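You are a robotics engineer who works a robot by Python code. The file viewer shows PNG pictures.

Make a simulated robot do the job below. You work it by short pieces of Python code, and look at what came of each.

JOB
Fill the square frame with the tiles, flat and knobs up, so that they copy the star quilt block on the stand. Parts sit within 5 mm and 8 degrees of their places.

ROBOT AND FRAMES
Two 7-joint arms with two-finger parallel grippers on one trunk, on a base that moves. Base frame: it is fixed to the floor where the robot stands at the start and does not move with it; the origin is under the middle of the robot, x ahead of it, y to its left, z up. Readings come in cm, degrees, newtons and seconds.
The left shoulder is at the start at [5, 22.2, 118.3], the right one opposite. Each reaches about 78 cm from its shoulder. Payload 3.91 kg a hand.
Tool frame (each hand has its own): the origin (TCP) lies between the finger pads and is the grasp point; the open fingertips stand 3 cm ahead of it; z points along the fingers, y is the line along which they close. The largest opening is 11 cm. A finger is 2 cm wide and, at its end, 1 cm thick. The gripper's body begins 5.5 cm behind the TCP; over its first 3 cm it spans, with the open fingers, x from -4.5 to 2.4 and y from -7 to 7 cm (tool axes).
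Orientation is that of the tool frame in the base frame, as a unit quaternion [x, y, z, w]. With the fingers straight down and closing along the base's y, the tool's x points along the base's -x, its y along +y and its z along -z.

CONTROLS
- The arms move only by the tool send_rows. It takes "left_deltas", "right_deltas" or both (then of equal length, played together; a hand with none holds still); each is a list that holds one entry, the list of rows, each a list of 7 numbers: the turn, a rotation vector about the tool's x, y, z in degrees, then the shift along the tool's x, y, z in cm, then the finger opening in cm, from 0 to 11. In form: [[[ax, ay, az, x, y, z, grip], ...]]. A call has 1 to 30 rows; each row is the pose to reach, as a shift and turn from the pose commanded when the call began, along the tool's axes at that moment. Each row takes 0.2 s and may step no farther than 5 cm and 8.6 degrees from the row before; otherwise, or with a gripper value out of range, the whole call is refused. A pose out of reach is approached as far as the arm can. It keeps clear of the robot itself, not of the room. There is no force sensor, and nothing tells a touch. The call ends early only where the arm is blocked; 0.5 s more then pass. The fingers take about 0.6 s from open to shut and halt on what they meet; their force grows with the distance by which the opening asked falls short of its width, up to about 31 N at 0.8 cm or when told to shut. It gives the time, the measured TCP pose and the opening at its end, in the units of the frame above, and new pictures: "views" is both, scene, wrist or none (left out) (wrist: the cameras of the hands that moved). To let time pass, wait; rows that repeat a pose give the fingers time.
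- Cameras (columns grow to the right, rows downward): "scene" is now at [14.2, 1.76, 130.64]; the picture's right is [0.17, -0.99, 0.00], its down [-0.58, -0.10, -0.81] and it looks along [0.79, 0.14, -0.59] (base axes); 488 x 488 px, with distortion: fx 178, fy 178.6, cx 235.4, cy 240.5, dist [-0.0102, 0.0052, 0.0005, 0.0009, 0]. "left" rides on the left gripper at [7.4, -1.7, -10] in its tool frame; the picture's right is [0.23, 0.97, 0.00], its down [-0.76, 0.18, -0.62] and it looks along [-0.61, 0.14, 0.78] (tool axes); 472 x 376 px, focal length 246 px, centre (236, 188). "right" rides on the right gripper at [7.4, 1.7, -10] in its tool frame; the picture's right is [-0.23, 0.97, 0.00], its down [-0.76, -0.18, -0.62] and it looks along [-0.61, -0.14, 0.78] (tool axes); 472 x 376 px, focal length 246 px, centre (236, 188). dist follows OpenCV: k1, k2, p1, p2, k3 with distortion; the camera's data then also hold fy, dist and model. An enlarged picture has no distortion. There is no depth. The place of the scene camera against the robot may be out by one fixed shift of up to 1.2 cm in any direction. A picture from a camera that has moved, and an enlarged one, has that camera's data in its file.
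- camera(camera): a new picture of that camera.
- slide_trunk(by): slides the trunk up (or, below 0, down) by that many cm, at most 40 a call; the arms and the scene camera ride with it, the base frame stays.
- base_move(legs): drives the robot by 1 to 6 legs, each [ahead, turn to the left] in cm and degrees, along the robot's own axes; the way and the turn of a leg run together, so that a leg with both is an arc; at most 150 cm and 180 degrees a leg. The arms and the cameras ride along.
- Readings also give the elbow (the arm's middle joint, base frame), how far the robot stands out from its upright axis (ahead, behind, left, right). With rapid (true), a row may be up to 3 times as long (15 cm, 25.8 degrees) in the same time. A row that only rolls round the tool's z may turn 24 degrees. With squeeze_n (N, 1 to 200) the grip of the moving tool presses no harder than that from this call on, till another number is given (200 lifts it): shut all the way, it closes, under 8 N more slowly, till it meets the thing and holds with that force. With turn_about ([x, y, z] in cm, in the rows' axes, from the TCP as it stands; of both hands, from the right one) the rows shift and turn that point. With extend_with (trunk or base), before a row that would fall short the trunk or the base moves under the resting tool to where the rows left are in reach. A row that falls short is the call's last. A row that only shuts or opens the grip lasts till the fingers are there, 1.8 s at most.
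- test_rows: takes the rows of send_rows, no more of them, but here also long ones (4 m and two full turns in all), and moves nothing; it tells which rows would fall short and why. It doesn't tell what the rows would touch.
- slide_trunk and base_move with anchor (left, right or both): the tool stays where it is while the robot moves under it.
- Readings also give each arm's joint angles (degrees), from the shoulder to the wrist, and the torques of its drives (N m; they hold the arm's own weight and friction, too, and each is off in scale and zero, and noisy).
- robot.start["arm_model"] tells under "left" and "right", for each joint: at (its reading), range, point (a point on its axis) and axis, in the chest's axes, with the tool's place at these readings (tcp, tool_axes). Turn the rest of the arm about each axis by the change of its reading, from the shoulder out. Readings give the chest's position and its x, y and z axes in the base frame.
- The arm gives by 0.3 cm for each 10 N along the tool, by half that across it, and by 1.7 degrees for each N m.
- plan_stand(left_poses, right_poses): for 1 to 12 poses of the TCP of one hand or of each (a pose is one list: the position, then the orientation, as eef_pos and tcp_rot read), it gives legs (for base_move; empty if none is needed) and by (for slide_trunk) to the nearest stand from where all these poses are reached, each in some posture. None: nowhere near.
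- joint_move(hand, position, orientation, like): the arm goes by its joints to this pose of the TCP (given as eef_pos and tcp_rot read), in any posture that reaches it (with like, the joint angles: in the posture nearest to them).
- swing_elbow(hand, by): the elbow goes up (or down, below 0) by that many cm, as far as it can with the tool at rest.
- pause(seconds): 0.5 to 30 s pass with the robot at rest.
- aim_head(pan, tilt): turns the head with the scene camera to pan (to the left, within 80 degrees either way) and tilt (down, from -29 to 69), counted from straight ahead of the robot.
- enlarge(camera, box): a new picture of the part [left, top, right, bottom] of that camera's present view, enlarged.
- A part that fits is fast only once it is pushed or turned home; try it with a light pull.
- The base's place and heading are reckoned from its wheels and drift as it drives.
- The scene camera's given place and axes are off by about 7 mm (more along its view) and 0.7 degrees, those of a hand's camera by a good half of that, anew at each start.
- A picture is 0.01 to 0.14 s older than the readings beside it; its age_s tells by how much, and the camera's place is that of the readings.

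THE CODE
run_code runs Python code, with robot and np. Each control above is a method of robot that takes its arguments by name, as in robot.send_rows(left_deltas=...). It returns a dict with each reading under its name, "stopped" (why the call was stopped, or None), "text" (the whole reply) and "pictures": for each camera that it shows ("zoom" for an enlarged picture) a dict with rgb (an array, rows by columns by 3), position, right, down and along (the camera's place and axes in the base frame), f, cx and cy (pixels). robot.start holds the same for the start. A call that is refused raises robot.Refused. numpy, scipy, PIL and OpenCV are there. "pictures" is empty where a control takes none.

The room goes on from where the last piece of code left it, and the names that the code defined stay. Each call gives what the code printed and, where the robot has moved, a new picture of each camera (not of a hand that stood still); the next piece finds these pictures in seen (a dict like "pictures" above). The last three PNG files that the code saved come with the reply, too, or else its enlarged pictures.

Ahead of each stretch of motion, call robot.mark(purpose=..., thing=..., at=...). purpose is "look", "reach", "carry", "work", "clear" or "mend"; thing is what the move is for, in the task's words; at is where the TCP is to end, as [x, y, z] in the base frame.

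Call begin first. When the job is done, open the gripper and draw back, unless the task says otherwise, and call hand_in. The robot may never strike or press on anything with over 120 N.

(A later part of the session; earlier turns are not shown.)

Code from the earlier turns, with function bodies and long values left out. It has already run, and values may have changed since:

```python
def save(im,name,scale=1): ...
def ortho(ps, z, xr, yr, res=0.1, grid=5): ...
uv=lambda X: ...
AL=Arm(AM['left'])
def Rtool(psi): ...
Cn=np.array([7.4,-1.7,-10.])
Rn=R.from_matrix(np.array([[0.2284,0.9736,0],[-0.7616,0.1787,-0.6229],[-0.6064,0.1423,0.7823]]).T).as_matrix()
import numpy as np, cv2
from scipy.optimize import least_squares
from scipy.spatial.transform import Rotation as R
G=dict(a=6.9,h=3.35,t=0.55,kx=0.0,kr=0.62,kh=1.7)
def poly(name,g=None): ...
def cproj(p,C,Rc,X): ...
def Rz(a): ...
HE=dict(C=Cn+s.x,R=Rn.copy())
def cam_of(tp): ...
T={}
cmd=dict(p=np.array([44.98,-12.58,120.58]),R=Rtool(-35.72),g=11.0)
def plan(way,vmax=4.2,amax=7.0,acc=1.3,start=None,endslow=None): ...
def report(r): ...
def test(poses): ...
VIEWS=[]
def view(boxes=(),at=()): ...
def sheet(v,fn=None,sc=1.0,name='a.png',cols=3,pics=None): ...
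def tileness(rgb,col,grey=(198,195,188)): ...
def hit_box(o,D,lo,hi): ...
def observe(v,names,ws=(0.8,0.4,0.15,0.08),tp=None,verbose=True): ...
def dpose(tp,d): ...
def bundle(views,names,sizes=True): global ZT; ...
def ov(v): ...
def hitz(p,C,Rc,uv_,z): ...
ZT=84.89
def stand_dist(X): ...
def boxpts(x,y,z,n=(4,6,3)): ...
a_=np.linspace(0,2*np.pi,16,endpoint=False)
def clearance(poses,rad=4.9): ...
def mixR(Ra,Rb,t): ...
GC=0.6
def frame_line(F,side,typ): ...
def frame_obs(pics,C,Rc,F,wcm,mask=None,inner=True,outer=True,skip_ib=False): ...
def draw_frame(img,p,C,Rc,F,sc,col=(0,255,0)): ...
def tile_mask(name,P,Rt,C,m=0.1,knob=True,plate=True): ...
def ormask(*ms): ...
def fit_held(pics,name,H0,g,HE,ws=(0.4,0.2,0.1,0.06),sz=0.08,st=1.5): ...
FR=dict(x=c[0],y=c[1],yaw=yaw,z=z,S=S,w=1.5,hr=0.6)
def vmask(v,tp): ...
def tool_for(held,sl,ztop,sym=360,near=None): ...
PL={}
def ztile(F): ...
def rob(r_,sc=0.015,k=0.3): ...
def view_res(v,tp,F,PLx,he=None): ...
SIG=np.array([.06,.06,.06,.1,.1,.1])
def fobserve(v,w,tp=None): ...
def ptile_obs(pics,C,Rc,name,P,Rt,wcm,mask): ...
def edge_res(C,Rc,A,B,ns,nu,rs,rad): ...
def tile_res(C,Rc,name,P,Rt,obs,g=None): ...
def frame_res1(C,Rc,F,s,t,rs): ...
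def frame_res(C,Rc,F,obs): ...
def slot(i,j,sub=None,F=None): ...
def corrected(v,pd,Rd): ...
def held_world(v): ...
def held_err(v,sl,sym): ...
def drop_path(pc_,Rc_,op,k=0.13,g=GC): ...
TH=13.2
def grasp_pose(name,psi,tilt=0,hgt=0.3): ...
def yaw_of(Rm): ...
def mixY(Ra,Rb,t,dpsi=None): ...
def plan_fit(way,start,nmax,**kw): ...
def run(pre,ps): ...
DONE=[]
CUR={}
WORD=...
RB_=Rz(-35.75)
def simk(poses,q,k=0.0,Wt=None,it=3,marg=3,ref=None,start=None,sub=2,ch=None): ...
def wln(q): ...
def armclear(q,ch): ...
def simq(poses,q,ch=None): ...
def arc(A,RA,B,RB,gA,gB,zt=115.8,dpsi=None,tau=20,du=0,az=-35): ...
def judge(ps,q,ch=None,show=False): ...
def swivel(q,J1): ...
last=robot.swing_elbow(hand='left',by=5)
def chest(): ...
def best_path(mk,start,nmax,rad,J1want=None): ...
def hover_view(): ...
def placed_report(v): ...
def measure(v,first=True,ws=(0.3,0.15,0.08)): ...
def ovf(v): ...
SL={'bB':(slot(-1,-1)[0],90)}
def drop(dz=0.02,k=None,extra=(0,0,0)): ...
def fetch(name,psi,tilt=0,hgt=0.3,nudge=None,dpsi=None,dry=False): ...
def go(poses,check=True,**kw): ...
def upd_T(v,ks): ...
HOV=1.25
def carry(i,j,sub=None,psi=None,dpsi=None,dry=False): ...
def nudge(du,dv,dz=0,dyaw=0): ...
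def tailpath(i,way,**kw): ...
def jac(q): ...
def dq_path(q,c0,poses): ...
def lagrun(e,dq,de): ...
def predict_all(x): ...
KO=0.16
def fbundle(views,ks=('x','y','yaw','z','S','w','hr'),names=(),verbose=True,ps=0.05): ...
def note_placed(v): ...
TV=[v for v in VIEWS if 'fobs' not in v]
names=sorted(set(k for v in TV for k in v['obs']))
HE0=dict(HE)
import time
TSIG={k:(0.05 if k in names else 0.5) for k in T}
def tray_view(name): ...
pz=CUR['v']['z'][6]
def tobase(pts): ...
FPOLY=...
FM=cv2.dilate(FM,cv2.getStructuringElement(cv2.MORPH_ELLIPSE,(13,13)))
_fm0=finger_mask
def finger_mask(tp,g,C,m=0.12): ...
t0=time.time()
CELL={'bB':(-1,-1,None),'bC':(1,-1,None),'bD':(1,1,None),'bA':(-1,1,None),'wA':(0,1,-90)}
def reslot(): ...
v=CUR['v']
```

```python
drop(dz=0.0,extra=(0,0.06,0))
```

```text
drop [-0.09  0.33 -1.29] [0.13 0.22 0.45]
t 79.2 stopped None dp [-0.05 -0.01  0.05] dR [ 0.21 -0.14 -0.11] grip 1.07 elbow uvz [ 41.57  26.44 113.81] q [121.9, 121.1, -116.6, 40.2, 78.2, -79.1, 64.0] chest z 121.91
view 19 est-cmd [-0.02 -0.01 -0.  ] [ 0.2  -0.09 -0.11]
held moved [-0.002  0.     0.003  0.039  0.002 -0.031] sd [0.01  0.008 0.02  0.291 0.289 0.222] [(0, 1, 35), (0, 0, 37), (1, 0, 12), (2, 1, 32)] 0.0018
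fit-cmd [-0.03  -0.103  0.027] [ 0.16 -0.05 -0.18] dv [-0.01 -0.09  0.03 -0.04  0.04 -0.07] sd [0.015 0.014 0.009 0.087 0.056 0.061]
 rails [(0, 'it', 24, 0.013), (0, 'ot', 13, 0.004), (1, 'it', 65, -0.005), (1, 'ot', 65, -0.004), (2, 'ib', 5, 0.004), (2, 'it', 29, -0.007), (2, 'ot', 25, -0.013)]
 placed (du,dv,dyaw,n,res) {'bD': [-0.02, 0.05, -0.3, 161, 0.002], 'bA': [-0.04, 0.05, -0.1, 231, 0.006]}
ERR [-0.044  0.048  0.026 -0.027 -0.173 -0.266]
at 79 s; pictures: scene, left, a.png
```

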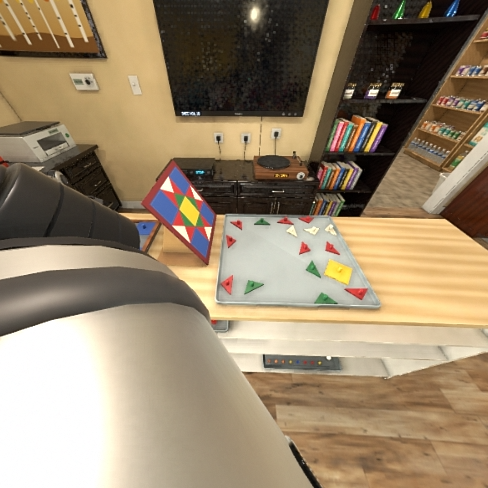

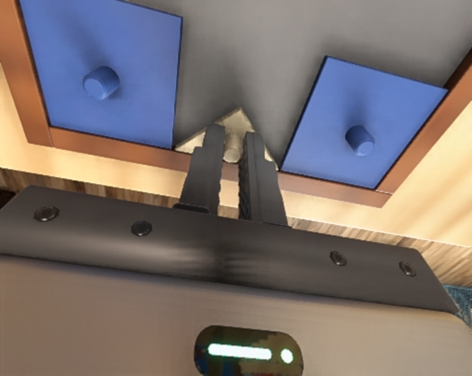

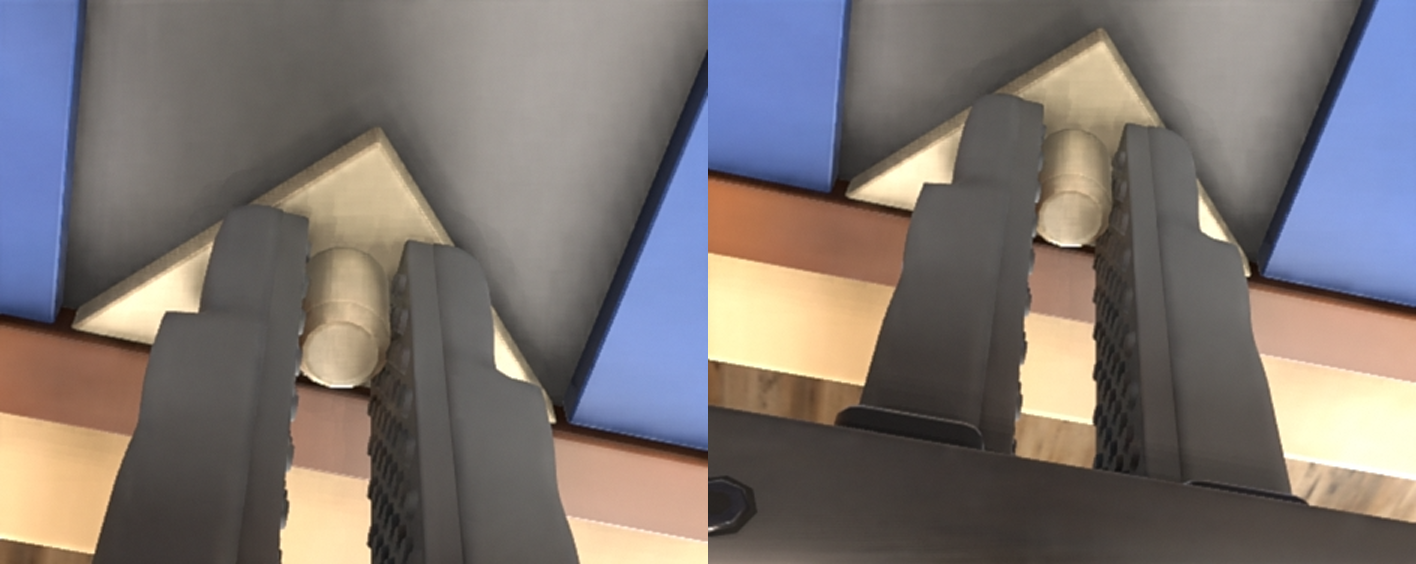

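```python
def vpics(v):
    C,Rc=cam_of(v.get('fit') or v['tool'])
    return [dict(rgb=p['rgb'],f=p['f'],cx=p['cx'],cy=p['cy'],position=C,right=Rc[:,0],down=Rc[:,1],along=Rc[:,2]) for p in ([v['full']] if 'full' in v else [])+v['z']]
def tortho(ps,z,ur,vr,res=0.05):
    M=Rz(-TH); qs=[dict(p,position=M@p['position'],right=M@p['right'],down=M@p['down'],along=M@p['along']) for p in ps]
    return ortho(qs,z,ur,vr,res,2)
a1=tortho(vpics(VIEWS[0]),86.0,(40,88),(-56,0)); save(a1,'a.png')
a2=tortho(vpics(VIEWS[7]),86.0,(50,70),(-20,0)); a3=tortho(vpics(VIEWS[14]),86.0,(38,58),(-40,-20)); save(np.hstack([a2,a3]),'b.png',1.5)
print({k:(uv(np.r_[t[:2],0])[:2].round(1).tolist(),round(float((t[2]-TH+180)%360-180),1)) for k,t in T.items() if k not in DONE})
```

```text
{'rA': ([49.8, -9.7], 87.4), 'gA': ([49.6, -16.9], 30.5), 'gB': ([46.2, -36.8], 3.5), 'rB': ([48.3, -47.2], -177.5), 'y': ([55.7, -44.2], -122.0), 'gC': ([56.4, -36.2], 98.4), 'rC': ([67.9, -9.6], -80.1), 'wA': ([67.8, -15.7], 91.2), 'rD': ([65.1, -36.0], -111.3), 'rE': ([65.5, -45.0], 110.6), 'rF': ([77.7, -12.2], -43.1), 'gD': ([79.4, -21.7], 1.1), 'rG': ([80.6, -31.5], -7.7), 'wB': ([74.4, -33.0], 92.5), 'wC': ([74.3, -40.9], -170.7), 'rH': ([79.7, -41.6], 178.0), 'wD': ([75.7, -48.7], 89.1)}
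at 79 s; pictures: a.png, b.png
```

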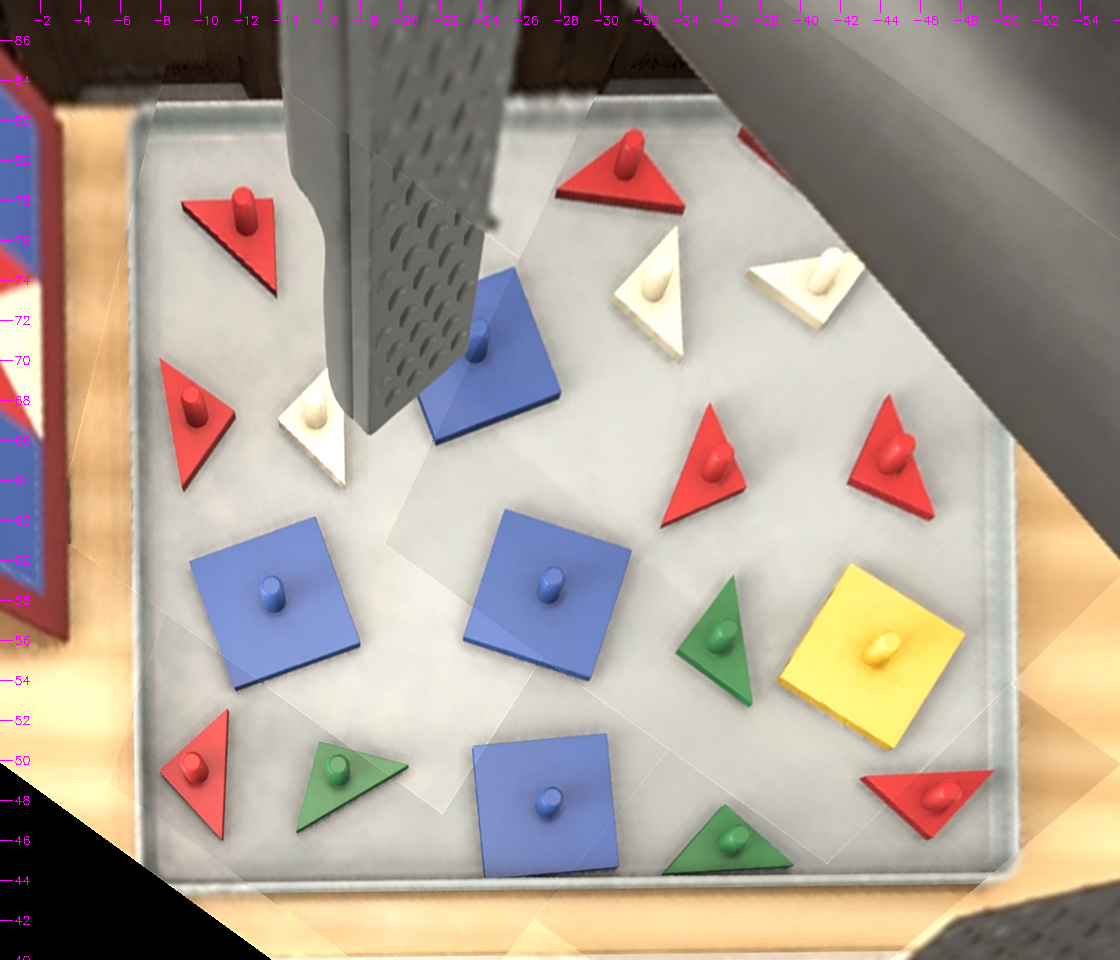

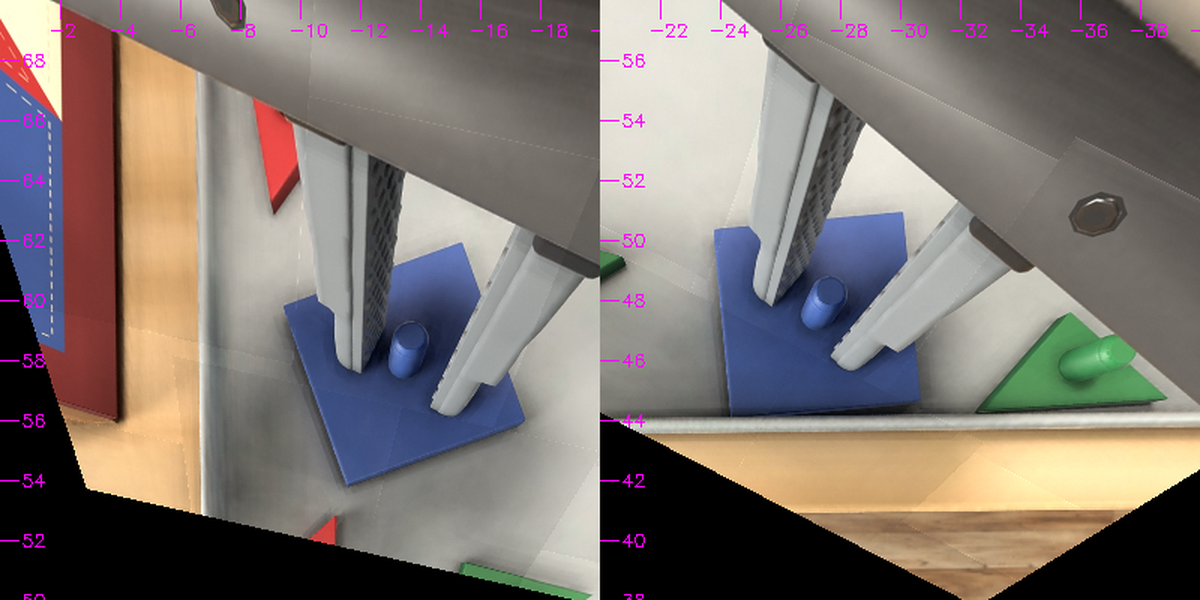

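```python
T['rH']=np.array([88.9-0.27,-21.4-0.08,-163.5]); 
def plan_fit(way,start,nmax,**kw):
    for vm,am,acc in ((4.2,7.0,1.3),(4.5,7.6,1.5),(4.85,8.3,1.8),(4.9,8.45,2.3)):
        ps=plan(way,start=start,vmax=vm,amax=am,acc=acc,**kw)
        if len(ps)<=nmax: break
    return ps
def best_path(mk,start,nmax,rad,J1want=None,taus=(14,21,28),dus=(-2,1,4)):
    q=np.radians(last['left_joint angles']); res=[]
    for tau in taus:
        for du in dus:
            ps=plan_fit(mk(tau,du),start,nmax,endslow=0.8); qe,mg,ac=judge(ps,q,chest()); c=clearance(ps,rad)
            m2=mg.copy(); m2[3]+=5
            cost=np.sum(np.maximum(13-m2,0)**2)*0.1+max(4-ac,0)**2+3*max(2.6-c,0)**2+0.03*tau+0.1*abs(du)+0.2*len(ps)+5*(len(ps)>nmax)
            res.append((cost,tau,du,ps,qe,mg,ac,c))
    cost,tau,du,ps,qe,mg,ac,c=min(res,key=lambda r:r[0])
    print('tau',tau,'du',du,'rows',len(ps),'q end',np.degrees(qe).round(0),'margins',mg,'arm clear',ac,'hand clear',c,'J1 range',np.degrees([min(r[4][0] for r in res),max(r[4][0] for r in res)]).round(0))
    assert ac>2.0 and c>1.9 and mg.min()>2
    return ps
fetch('rA',-92.6,dpsi=183,dry=True)
fetch('rC',-80.1,dpsi=170,dry=True)
fetch('wB',-87.5,tilt=6,hgt=0.25,dpsi=178,dry=True)
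fetch('rD',-21.3,dry=True)
fetch('rF',-43.1,dry=True)
```

```text
tau 21 du 4 rows 29 q end [  73.   83. -109.  132.   63.  -66.   12.] margins [ 50.  19.  33.   6.  73.  13. 106.] arm clear 3.5 hand clear 3.3 J1 range [70. 75.]
left hand would fall short: row 25, 26, 27, 28, 29 (row 25: joint 6, 7 at its end (1 is at the shoulder); short by 1.7 cm and 182.0 degrees; another posture of the arm reaches the last pose; with extend_with the robot looks for a place from which the rows are in reach)
tau 21 du 1 rows 28 q end [  75.   78. -101.   94.   85.  -65.  -14.] margins [ 50.  24.  32.  39.  76.  14. 106.] arm clear 3.4 hand clear 1.8 J1 range [72. 78.]
Traceback (most recent call last):
  File "code48", line 20, in <module>
    fetch('rC',-80.1,dpsi=170,dry=True)
    ~~~~~^^^^^^^^^^^^^^^^^^^^^^^^^^^^^^
  File "code34", line 5, in fetch
    ps=best_path(lambda tau,du:arc(A,RA,B,RB,GO,GR,dpsi=dpsi,tau=tau,du=du)[::-1]+[(A,RA,GO)],dict(p=B,R=RB,g=GR),30-len(pre),0)
  File "code48", line 17, in best_path
    assert ac>2.0 and c>1.9 and mg.min()>2
           ^^^^^^^^^^^^^^^^^^^^^^^^^^^^^^^
AssertionError
at 79 s; pictures: scene
```

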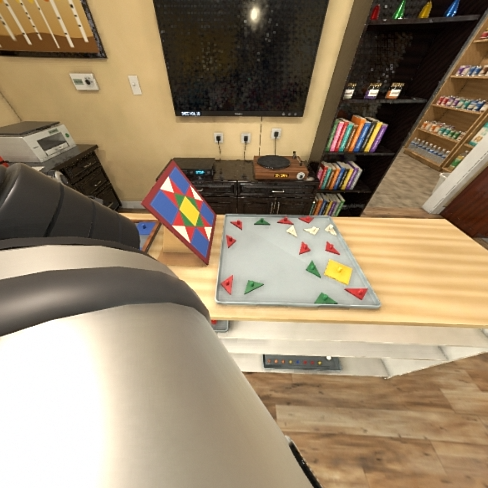

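```python
def rows_from(p0,R0,poses):
    out=[];prev=np.zeros(3)
    for p,Rm,g in poses:
        rv=np.degrees(R.from_matrix(R0.T@Rm).as_rotvec()); n=np.linalg.norm(rv)
        if n>90:
            alt=rv*(n-360)/n
            if np.linalg.norm(alt-prev)<np.linalg.norm(rv-prev): rv=alt
        prev=rv; out.append([*rv.round(4).tolist(),*(R0.T@(np.asarray(p)-p0)).round(4).tolist(),round(float(g),3)])
    return out
HAND=np.vstack([boxpts((-4.5,2.4),(-7,7),(-12,-5.5)),boxpts((2,9.3),(-4.5,1),(-15,-8.3)),boxpts((9,11.2),(-4.5,1),(-15,-10.3)),boxpts((-1,1),(-3,3),(-5,3)),*[np.c_[6*np.cos(a_),6*np.sin(a_),0*a_+z] for z in (-14,-19,-23)]])
fetch('rD',-21.3,nudge=(0.03,0,-0.02))
```

```text
tau 21 du 1 rows 28 q end [ 75.  32. -92.  57.  85. -75.  54.] margins [49. 23. 32. 38. 75. 13. 88.] arm clear 8.3 hand clear 4.0 J1 range [74. 76.]
t 85.8 stopped None dp [-0.06 -0.21 -0.11] dR [ 0.12  0.11 -0.04] grip 2.52 elbow uvz [ 56.19  -9.91 114.  ] q [74.0, 31.2, -89.2, 56.7, 82.6, -76.4, 53.9] chest z 121.61
view 20 est-cmd [-0.01 -0.18 -0.15] [ 0.08  0.13 -0.06]
dv [-0.01 -0.04  0.05 -0.02 -0.01  0.01] {'y': [-0.01, 0.0, 0.05], 'rD': [0.04, 0.02, 0.25], 'rE': [-0.02, 0.0, 0.09]}
tile in tool [-0.027  0.244  3.198]
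at 86 s; pictures: scene, left, a.png
```

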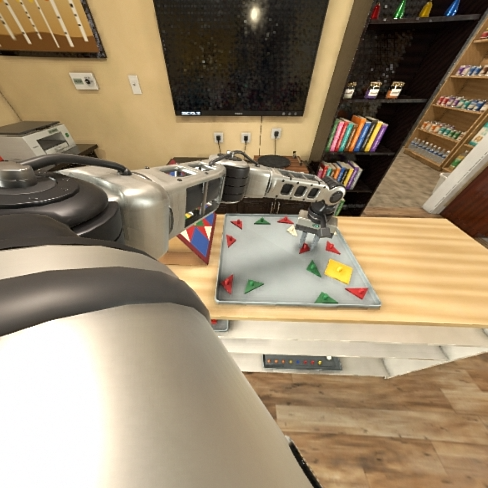

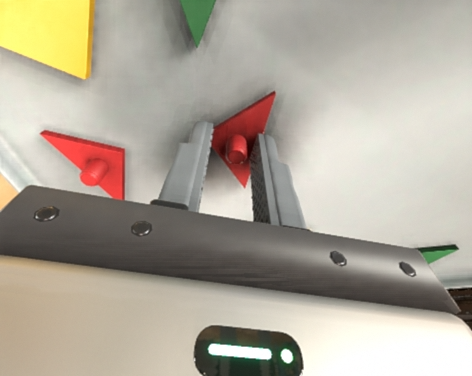

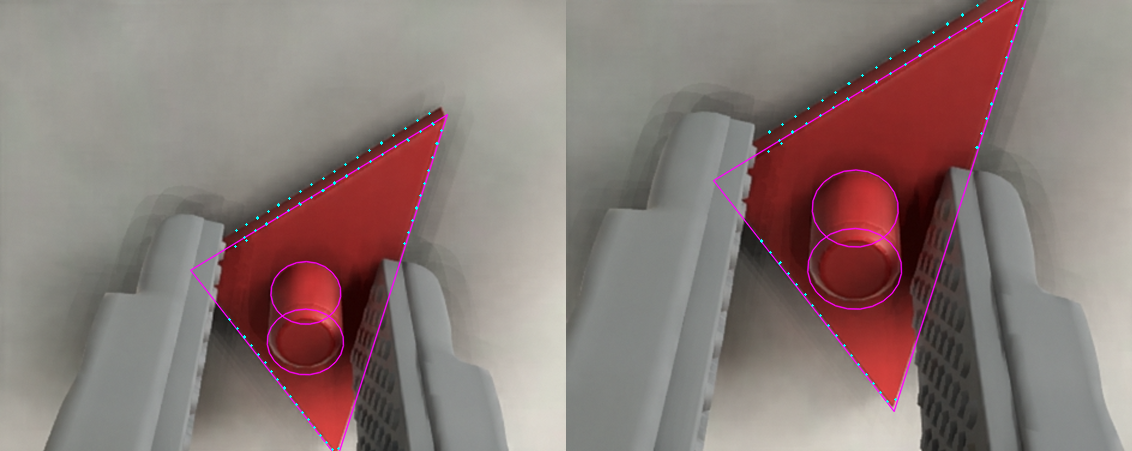

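```python
def wpoly(k,x): return x[:2]+poly(k)@Rz(x[2])[:2,:2].T
def pgap(A,B):
    best=-9
    for P_,Q_ in ((A,B),(B,A)):
        d=np.roll(P_,-1,0)-P_; n=np.c_[d[:,1],-d[:,0]]/np.linalg.norm(d,axis=1)[:,None]
        best=max(best,((Q_[None]-P_[:,None])*n[:,None]).sum(-1).min(1).max())
    return best
def gaps(k,x,lim=0.45):
    A=wpoly(k,x); g={j:pgap(A,wpoly(j,PL[j])) for j in PL if j!=k}
    g['rail']=FR['S']+0.03-np.abs((A-[FR['x'],FR['y']])@Rz(FR['yaw'])[:2,:2]).max()
    return {j:v for j,v in g.items() if v<lim}
def aim(name,i,j,sub):
    sl,op=slot(i,j,sub); near=list(gaps(name,sl)); c=name[0]
    if not near or c=='b': return sl,op
    def f(y):
        g=gaps(name,np.r_[y,sl[2]],9); r=list((y-sl[:2])*0.15)
        for k in near:
            want={'r':k[0] in 'bw','g':k[0]=='r' and k!='rail','w':True,'y':True}[c]; g0={'r':0.055,'g':0.06,'w':0.05,'y':0.1}[c]
            e=g[k]-g0
            if c in 'wy' and k!='rail': r.append(0.7*(g[k]-0.3) if c=='w' else max(0.25-g[k],0))
            else: r.append(3*e if e<0 else (e if want else 0))
        return np.array(r)
    y=least_squares(f,sl[:2],diff_step=1e-5).x; s2=np.r_[y,sl[2]]
    print('aim shift',(Rz(-FR['yaw'])@np.r_[y-sl[:2],0]).round(2)[:2],'gaps',{k:round(float(v),2) for k,v in gaps(name,s2).items()},'entry',{k:round(float(v),2) for k,v in gaps(name,s2+np.r_[op[:2]*KO,0]).items()})
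    return s2,op
def reaim():
    CUR['sl'],CUR['op']=aim(CUR['name'],*CELL[CUR['name']]); print('ERR',held_err(CUR['v'],CUR['sl'],CUR['sym']))
def held_gaps():
    P,Rt=held_world(CUR['v']); print('gaps now',{k:round(float(v),2) for k,v in gaps(CUR['name'],np.r_[P[:2],np.degrees(np.arctan2(Rt[1,0],Rt[0,0]))]).items()})
def carry(i,j,sub=None,psi=None,dpsi=None,dry=False,**kw):
    name=CUR['name']; Hn=CUR['v']['inhand']; A0,RA0=grasp_pose(name,CUR['psi'],CUR['tilt'],CUR['hgt'])
    Pd=RA0.T@(np.r_[T[name][:2],ZT]-A0); RA=cmd['R']; d=RA@(Hn[0]-Pd); A=cmd['p']+d; assert np.linalg.norm(d)<0.9
    sym=90 if sub is None else 360; sl,op=aim(name,i,j,sub); held=(Pd,Hn[1])
    B,RB=tool_for(held,sl,ztile(FR)+HOV,sym,near=Rtool(TH+(psi or 0))); B=B+op*KO
    print('corr',d.round(2),'psi at frame',round(yaw_of(RB)-TH,1))
    pre=[(A,RA,1.7),(A,RA,GC)]; B1=B+[0,0,0.3]
    ps=best_path(lambda tau,du:arc(A,RA,B,RB,GC,GC,dpsi=dpsi,tau=tau,du=du)+[(B1,RB,GC)],dict(p=A,R=RA,g=GC),27,4.9 if sub is None else 3.8,**kw)
    ps+=[(B,RB,GC)]
    if dry: print(test(ps[-30:])); return
    CUR.update(held=held,sl=sl,op=op,sym=sym); SL[name]=(slot(i,j,sub)[0],sym); CELL[name]=(i,j,sub)
    robot.mark(purpose='carry',thing=WORD[name[0]],at=(B-[0,0,HOV]).tolist())
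    run(pre,ps); v=hover_view(); CUR['v']=v; measure(v); reaim()
    sheet(v,ovf(v),1.0,cols=3,pics=v['z'][:6]); sheet(v,ovf(v),1.6,pics=[v['z'][6]],name='b.png')
_drop0=drop
def drop(**kw): _drop0(**kw); held_gaps()
GRIDP=[(0,0,170,136),(140,0,310,136),(302,20,472,156),(0,90,170,226),(140,100,320,243),(302,130,472,266),(155,70,315,198)]
carry(0,1,sub=0)
```

```text
aim shift [-0.01  0.04] gaps {'bA': 0.07, 'wA': 0.08, 'rail': 0.05} entry {'bA': 0.2, 'wA': 0.21, 'rail': 0.37}
corr [0.06 0.24 0.1 ] psi at frame 90.4
tau 21 du 1 rows 27 q end [ 113.  128. -111.   58.   80.  -80.   73.] margins [57. 18. 36. 37. 73. 14. 87.] arm clear 7.8 hand clear 3.0 J1 range [110. 115.]
t 92.3 stopped None dp [-0.16  0.13  0.05] dR [-0.   -0.19 -0.07] grip 1.08 elbow uvz [ 37.03  28.35 114.44] q [112.9, 128.5, -111.3, 58.4, 79.7, -80.2, 72.8] chest z 121.67
view 21 est-cmd [-0.14  0.05  0.02] [-0.01 -0.15 -0.11]
held moved [ 0.004  0.088  0.012 -0.09  -0.241 -0.342] sd [0.011 0.02  0.05  0.624 0.677 0.294] [(0, 0, 12), (1, 0, 31), (2, 1, 45), (2, 0, 41)] 0.005
fit-cmd [-0.057  0.005 -0.001] [-0.02 -0.18 -0.11] dv [ 0.09 -0.04 -0.02 -0.01 -0.03 -0.  ] sd [0.017 0.015 0.012 0.081 0.057 0.064]
 rails [(0, 'it', 27, 0.016), (0, 'ot', 10, 0.001), (1, 'it', 56, -0.006), (1, 'ot', 60, -0.002), (2, 'ib', 14, -0.001), (2, 'it', 39, -0.01), (2, 'ot', 40, -0.007)]
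 placed (du,dv,dyaw,n,res) {'bD': [-0.02, 0.04, -0.3, 313, 0.004], 'bA': [-0.04, 0.04, -0.2, 166, 0.002], 'wA': [-0.02, 0.06, -0.1, 98, 0.003]}
ERR [ 0.093 -0.216  1.262 -0.456 -0.406  0.15 ]
aim shift [-0.    0.04] gaps {'bA': 0.08, 'wA': 0.09, 'rail': 0.05} entry {'bA': 0.21, 'wA': 0.22, 'rail': 0.37}
ERR [ 0.084 -0.217  1.262 -0.456 -0.406  0.15 ]
at 92 s; pictures: scene, left, a.png, b.png
```

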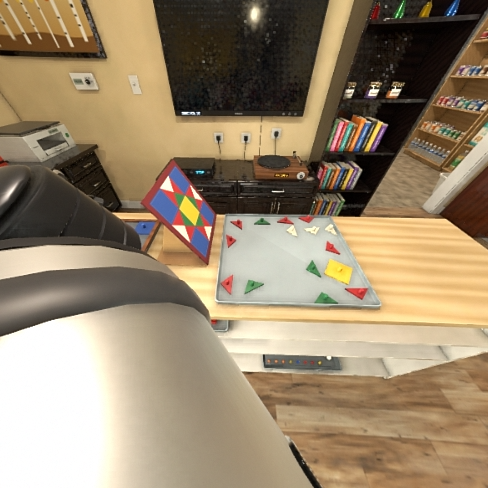

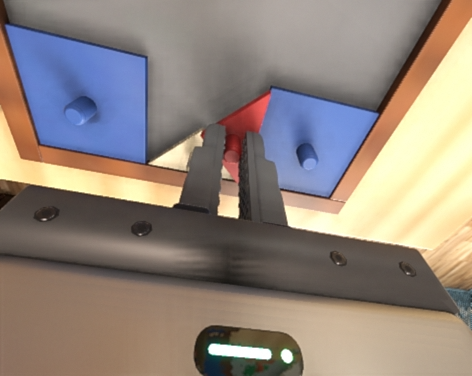

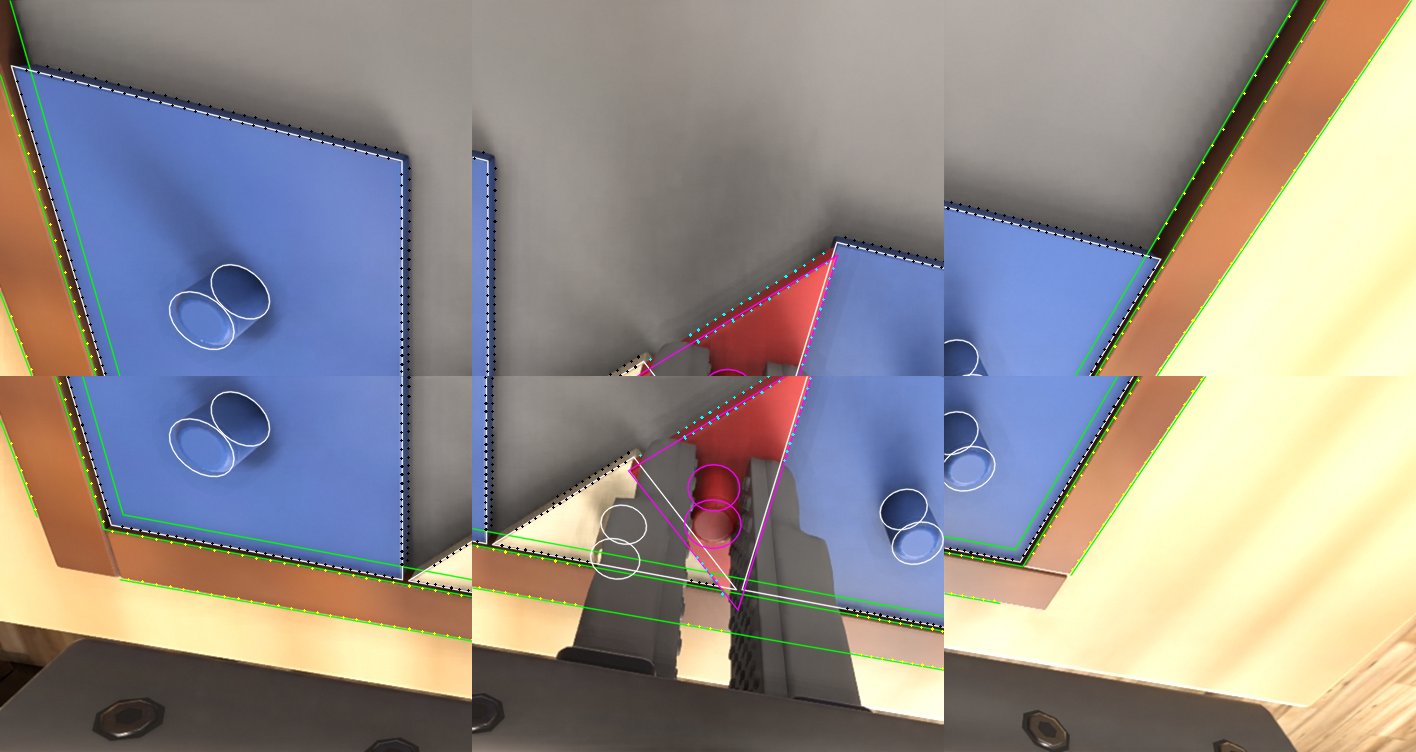

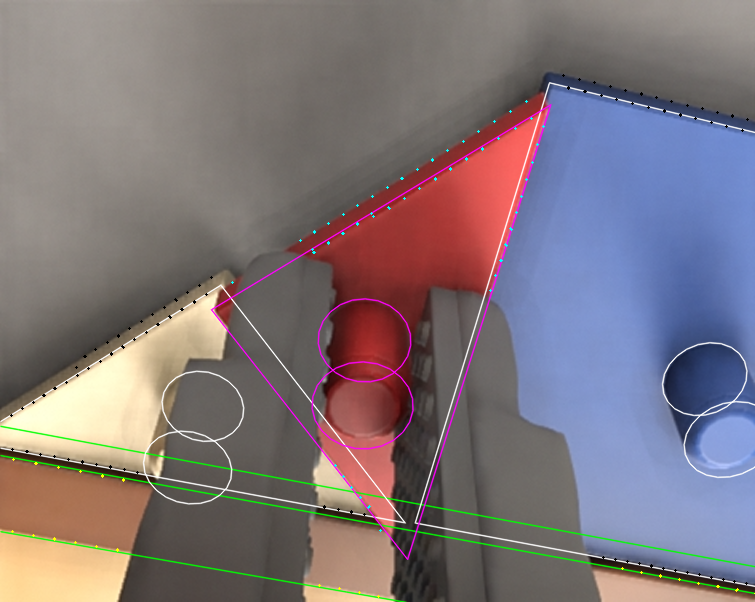

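```python
drop(dz=0.0,extra=(0,0.03,0))
```

```text
drop [-0.12  0.22 -1.26] [0.05 0.43 0.46]
t 93.5 stopped None dp [-0.14 -0.04 -0.02] dR [ 0.2   0.06 -0.03] grip 1.08 elbow uvz [ 37.72  27.81 114.03] q [114.7, 127.9, -114.0, 56.5, 79.4, -78.8, 72.8] chest z 121.68
view 22 est-cmd [-0.05 -0.03 -0.04] [ 0.23  0.01 -0.01]
held moved [-0.009 -0.006  0.    -0.02  -0.011  0.114] sd [0.015 0.013 0.02  0.299 0.298 0.345] [(1, 0, 31), (2, 1, 42), (2, 0, 41)] 0.0019
fit-cmd [ 0.045 -0.112 -0.012] [ 0.22  0.   -0.03] dv [ 0.09 -0.08  0.03 -0.01 -0.01 -0.02] sd [0.019 0.015 0.014 0.083 0.057 0.066]
 rails [(0, 'it', 16, 0.019), (1, 'it', 48, -0.008), (1, 'ot', 52, -0.001), (2, 'ib', 14, -0.0), (2, 'it', 37, -0.009), (2, 'ot', 36, -0.004)]
 placed (du,dv,dyaw,n,res) {'bD': [-0.03, 0.05, -0.2, 207, 0.004], 'bA': [-0.05, 0.04, -0.2, 180, 0.003], 'wA': [-0.02, 0.06, -0.1, 70, 0.002]}
ERR [ 0.055 -0.098 -0.01   0.198  0.103 -0.252]
gaps now {'bA': 0.13, 'wA': 0.11, 'rail': 0.16}
at 94 s; pictures: scene, left, a.png
```

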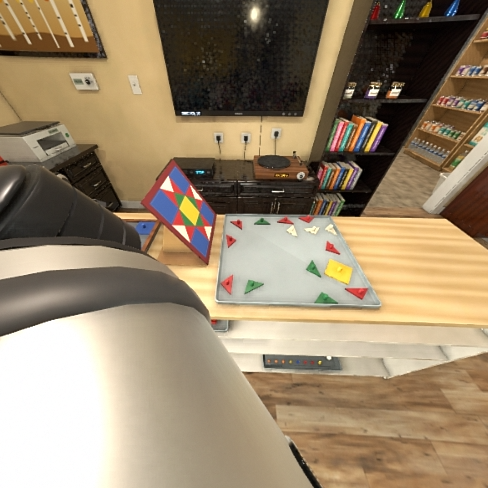

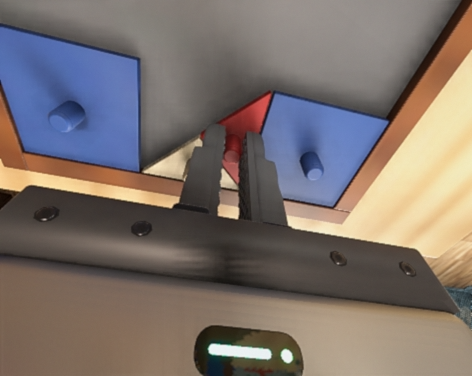

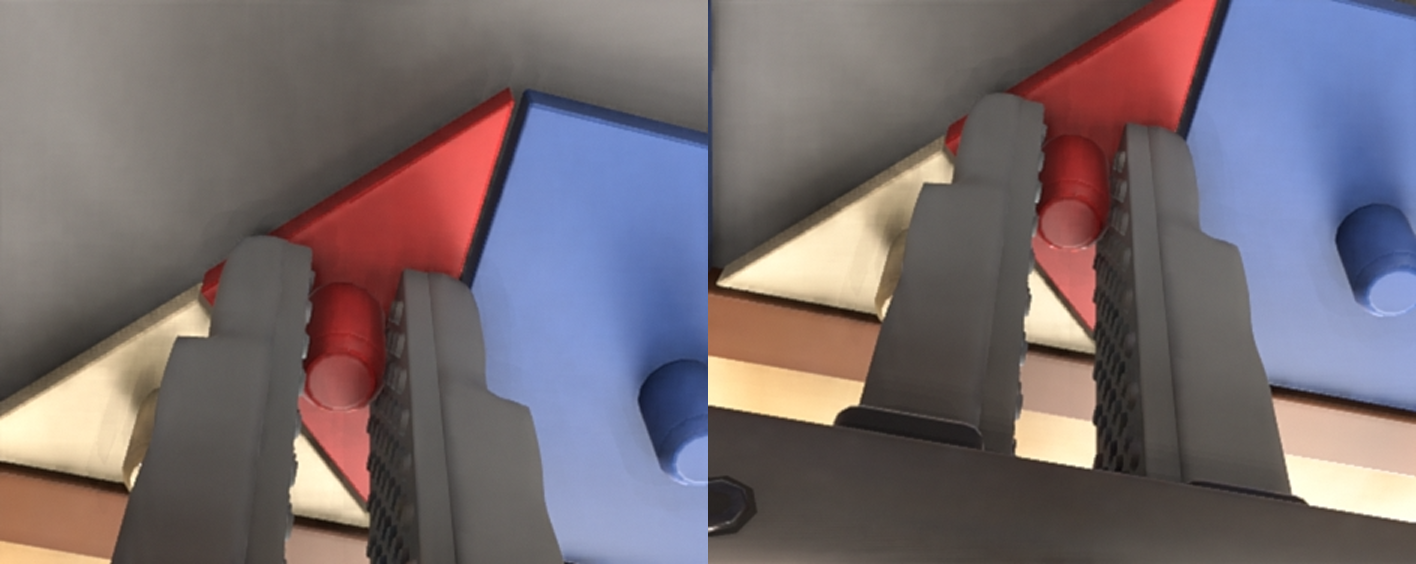

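```python
fetch('rA',-92.6,dpsi=183,nudge=(-0.08,0.14,0))
```

```text
tau 14 du 4 rows 28 q end [  68.   84. -103.  133.   63.  -67.   11.] margins [57. 16. 36.  6. 69. 10. 99.] arm clear 3.3 hand clear 4.2 J1 range [67. 72.]
t 100.2 stopped None dp [-0.12 -0.09  0.14] dR [0.16 0.01 0.11] grip 2.57 elbow uvz [ 53.87  16.18 119.2 ] q [58.1, 83.4, -92.3, 132.7, 63.0, -68.6, 11.0] chest z 121.76
view 23 est-cmd [-0.1  -0.08  0.14] [ 0.17  0.03 -0.01]
dv [ 0.07  0.01  0.03 -0.   -0.02 -0.04] {'rA': [-0.13, -0.04, 0.2], 'rC': [-0.0, 0.03, -0.11]}
tile in tool [ 0.044 -0.1    3.467]
at 100 s; pictures: scene, left, a.png
```

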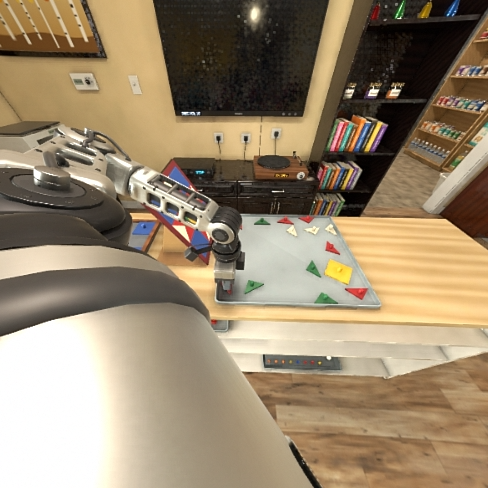

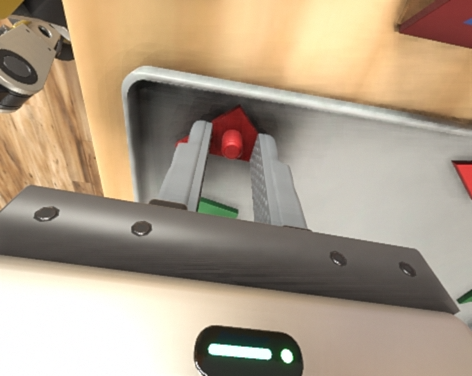

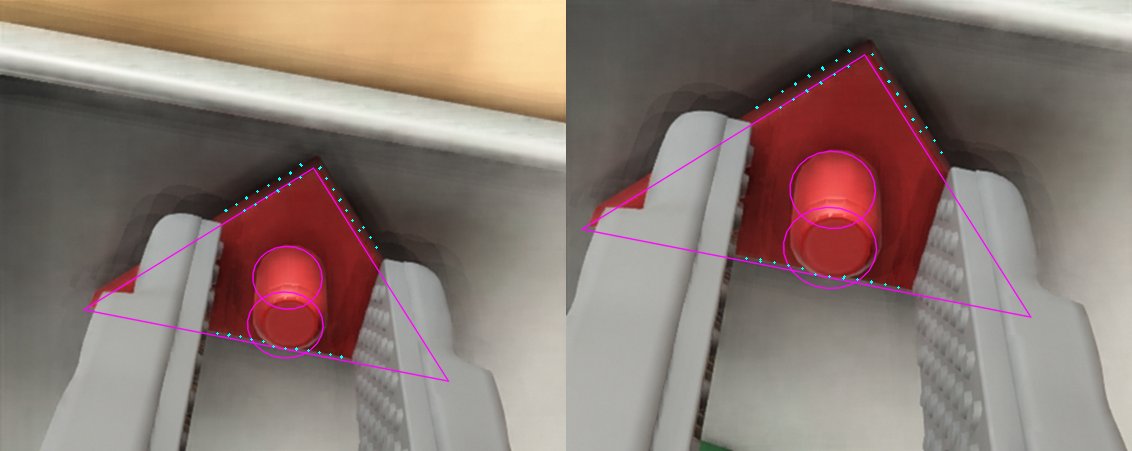

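```python
def seqsim(q,jobs,first=True,ch=None):
    ch=chest() if ch is None else ch; B=None
    for n,(name,psi,tilt,cell,dret,dcar) in enumerate(jobs):
        A,RA=grasp_pose(name,psi,tilt); out=name
        if B is not None:
            ps=plan_fit(arc(A,RA,B,RB,1,1,tau=21,du=2,dpsi=dret)[::-1]+[(A,RA,1)],dict(p=B,R=RB,g=1),29,endslow=0.8); q,mg,ac=judge(ps,q,ch)
            out+=' fetch n%d q%s mg%s arm %.1f'%(len(ps),np.degrees(q).round(0),mg,ac)
        held=(RA.T@(np.r_[T[name][:2],ZT]-A),RA.T@Rz(T[name][2])); B,RB=tool_for(held,slot(*cell)[0],ztile(FR),360 if cell[2] is not None else 90,near=RA)
        ps=plan_fit(arc(A,RA,B,RB,1,1,tau=21,du=2,dpsi=dcar)+[(B,RB,1)],dict(p=A,R=RA,g=1),27,endslow=0.8); q,mg,ac=judge(ps,q,ch)
        print(out,'\n    carry n%d psi %.0f q%s mg%s arm %.1f'%(len(ps),yaw_of(RB)-TH,np.degrees(q).round(0),mg,ac))
jobs=[('rA',-92.6,0,(0,1,180),None,None),('wB',-87.5,6,(1,0,180),None,None),('rC',-80.1,0,(1,0,-90),None,None),('rF',-43.1,0,(1,0,90),None,None),('gA',30.5,0,(0,1,90),None,None),('gB',3.5,0,(1,0,0),None,None)]
qn=np.radians(last['left_joint angles'])
seqsim(qn,jobs); print(); q2=swivel(qn,85); print(uv(RB_@AL.fk(q2)[2][3]+chest()),uv(RB_@AL.fk(qn)[2][3]+chest())); seqsim(q2,jobs)
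```

```text
rA 
    carry n25 psi 1 q[ 112.  114. -128.   40.   98.  -72.  -23.] mg[ 58.  16.  19.   5.  64.  22. 149.] arm 3.5
wB fetch n29 q[ 70.  31. -75.  37.  80. -74. -35.] mg[ 61.  26.  22.  35.  66.  24. 137.] arm 5.9 
    carry n27 psi 1 q[ 100.  104. -134.   45.  116.  -59.  -14.] mg[ 70.  28.  13.  37.  48.  28. 138.] arm 5.8
rC fetch n23 q[ 60.  78. -83.  94.  82. -69. -14.] mg[ 73.  29.  18.  43.  51.  27. 154.] arm 2.1 
    carry n24 psi -89 q[ 109.  101. -146.   36.  120.  -66. -110.] mg[61. 31.  1. 34. 44. 22. 62.] arm 2.5
rF fetch n24 q[ 61.  62. -73.  62.  83. -76.   4.] mg[66. 31.  9. 36. 47. 23. 63.] arm 1.1 
    carry n27 psi 91 q[  87.  102. -126.   51.  117.  -62.   81.] mg[83. 30. 21. 49. 47. 24. 88.] arm 1.3
gA fetch n25 q[ 53.  69. -81. 125.  64. -77. 138.] mg[84. 29. 25. 11. 50. 25. 34.] arm -0.3 
    carry n26 psi 91 q[ 102.  121. -122.   56.   97.  -69.   76.] mg[68. 15. 25. 12. 62. 25. 34.] arm 0.1
gB fetch n28 q[ 61.  29. -78.  92.  65. -88. 113.] mg[70. 16. 28. 20. 62. 13. 48.] arm 4.3 
    carry n26 psi 1 q[  94.  108. -126.   53.  110.  -64.  -10.] mg[76. 26. 21. 21. 54. 14. 56.] arm 4.6

[ 54.72  15.5  120.21] [ 54.12  16.29 118.8 ]
rA 
    carry n25 psi 1 q[ 130.  120. -116.   40.   71.  -82.  -24.] mg[ 40.  21.  27.   5.  74.   4. 148.] arm 4.2
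wB fetch n29 q[ 78.  32. -99.  37. 100. -67. -35.] mg[ 42.  27.  33.  35.  64.  10. 137.] arm 9.2 
    carry n27 psi 1 q[ 131.  113. -131.   45.   82.  -72.  -12.] mg[ 39.  30.  16.  37.  64.  15. 138.] arm 9.2
rC fetch n23 q[  87.   78. -114.   94.   87.  -63.  -13.] mg[ 41.  31.  19.  43.  76.  13. 153.] arm 4.2 
    carry n24 psi -89 q[ 134.  110. -137.   36.   86.  -77. -108.] mg[36. 33. 10. 34. 76.  9. 64.] arm 4.5
rF fetch n24 q[  81.   62. -107.   62.   99.  -66.    4.] mg[39. 33. 14. 36. 65. 10. 65.] arm 5.2 
    carry n27 psi 91 q[ 130.  113. -131.   51.   80.  -78.   83.] mg[40. 32. 16. 49. 66.  9. 87.] arm 5.5
gA fetch n25 q[  87.   66. -119.  125.   69.  -65.  143.] mg[42. 31. 19. 11. 75.  8. 29.] arm 5.7 
    carry n26 psi 91 q[ 129.  128. -111.   56.   65.  -86.   73.] mg[41. 18. 29. 12. 75.  1. 29.] arm 6.0
gB fetch n28 q[  84.   28. -109.   92.   83.  -68.  119.] mg[42. 19. 38. 20. 74.  2. 47.] arm 9.5 
    carry n26 psi 1 q[ 130.  119. -124.   53.   74.  -81.   -9.] mg[40. 28. 23. 21. 74.  6. 52.] arm 9.5
at 100 s; pictures: none, as the robot has not moved
```

```python
robot.mark(purpose='mend',thing='elbow drifting toward the stand',at=cmd['p'].tolist())
last=robot.swing_elbow(hand='left',by=1.3); report(last)
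CUR['v']=tray_view('rA')
```

```text
t 101.1 stopped None dp [-0.11 -0.09  0.16] dR [0.16 0.01 0.11] grip 2.57 elbow uvz [ 54.68  15.61 119.41] q [72.7, 83.2, -107.3, 132.8, 63.6, -67.1, 11.8] chest z 121.55
view 24 est-cmd [-0.1  -0.08  0.15] [ 0.13  0.02 -0.  ]
dv [ 0.05  0.    0.05 -0.   -0.02 -0.01] {'rA': [-0.03, -0.01, 0.09], 'rC': [-0.01, 0.0, 0.01]}
tile in tool [ 0.042 -0.107  3.505]
at 101 s; pictures: scene, a.png
```

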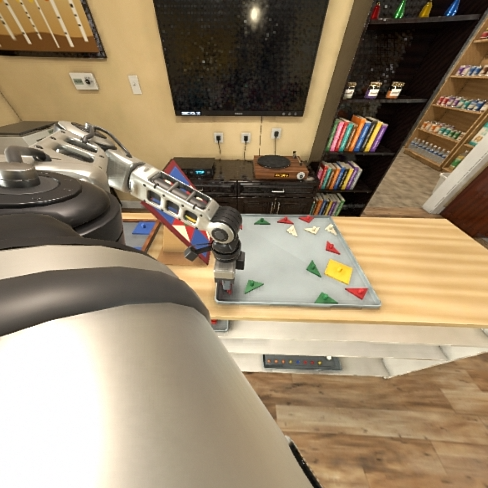

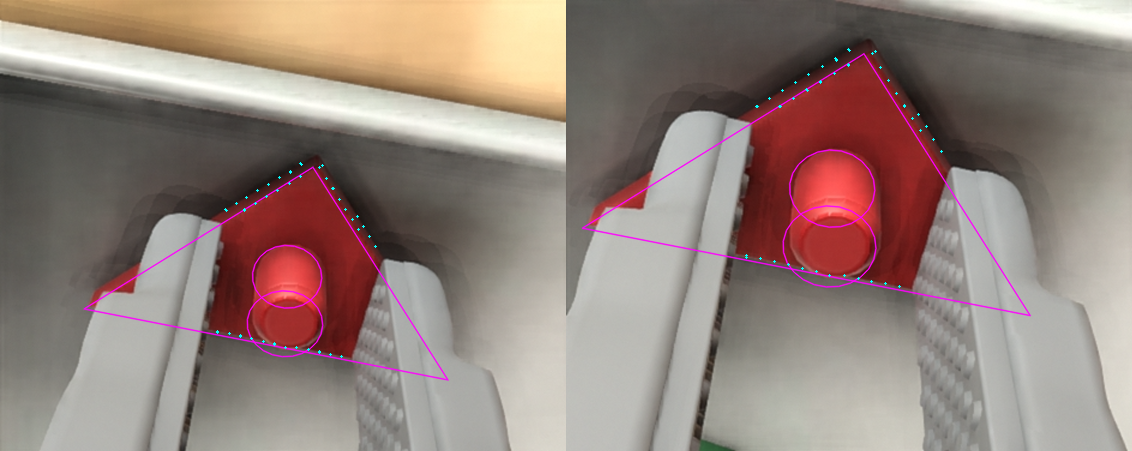

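```python
carry(0,1,sub=180,dus=(1,4,6))
```

```text
aim shift [-0.05  0.04] gaps {'bD': 0.06, 'wA': 0.07, 'rD': 0.1, 'rail': 0.05} entry {'bD': 0.2, 'wA': 0.2, 'rD': 0.2, 'rail': 0.37}
corr [-0.11  0.02 -0.21] psi at frame 0.4
tau 21 du 4 rows 25 q end [ 117.  118. -117.   44.   83.  -79.  -21.] margins [ 53.  21.  30.   6.  73.  13. 150.] arm clear 3.7 hand clear 3.0 J1 range [115. 119.]
t 107.0 stopped None dp [-0.04 -0.01  0.04] dR [-0.1  -0.14 -0.19] grip 1.08 elbow uvz [ 41.87  26.28 114.96] q [116.6, 118.9, -117.6, 45.0, 83.9, -78.5, -20.9] chest z 121.6
view 25 est-cmd [-0.04 -0.04  0.07] [-0.09 -0.1  -0.17]
held moved [ 0.159  0.002  0.013  0.175  0.018 -0.268] sd [0.018 0.009 0.046 0.597 0.581 0.235] [(0, 1, 55), (0, 0, 43), (1, 0, 16), (2, 1, 34)] 0.0033
fit-cmd [-0.058 -0.067  0.107] [-0.1  -0.12 -0.15] dv [-0.02 -0.02  0.03 -0.01 -0.02  0.02] sd [0.026 0.02  0.032 0.094 0.093 0.073]
 rails [(1, 'it', 51, -0.012), (1, 'ot', 63, -0.002)]
 placed (du,dv,dyaw,n,res) {'bC': [-0.02, 0.01, 0.0, 146, 0.006], 'bD': [-0.01, 0.04, -0.2, 44, 0.003], 'bA': [-0.03, 0.02, -0.3, 38, 0.004], 'wA': [-0.02, 0.03, -0.2, 85, 0.002], 'rD': [0.04, -0.04, 0.3, 98, 0.005]}
ERR [-0.359 -0.379  1.369 -0.421 -0.11   0.303]
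aim shift [-0.03  0.04] gaps {'bD': 0.06, 'wA': 0.06, 'rD': 0.13, 'rail': 0.05} entry {'bD': 0.19, 'wA': 0.19, 'rD': 0.17, 'rail': 0.37}
ERR [-0.379 -0.379  1.369 -0.421 -0.11   0.303]
at 107 s; pictures: scene, left, a.png, b.png
```

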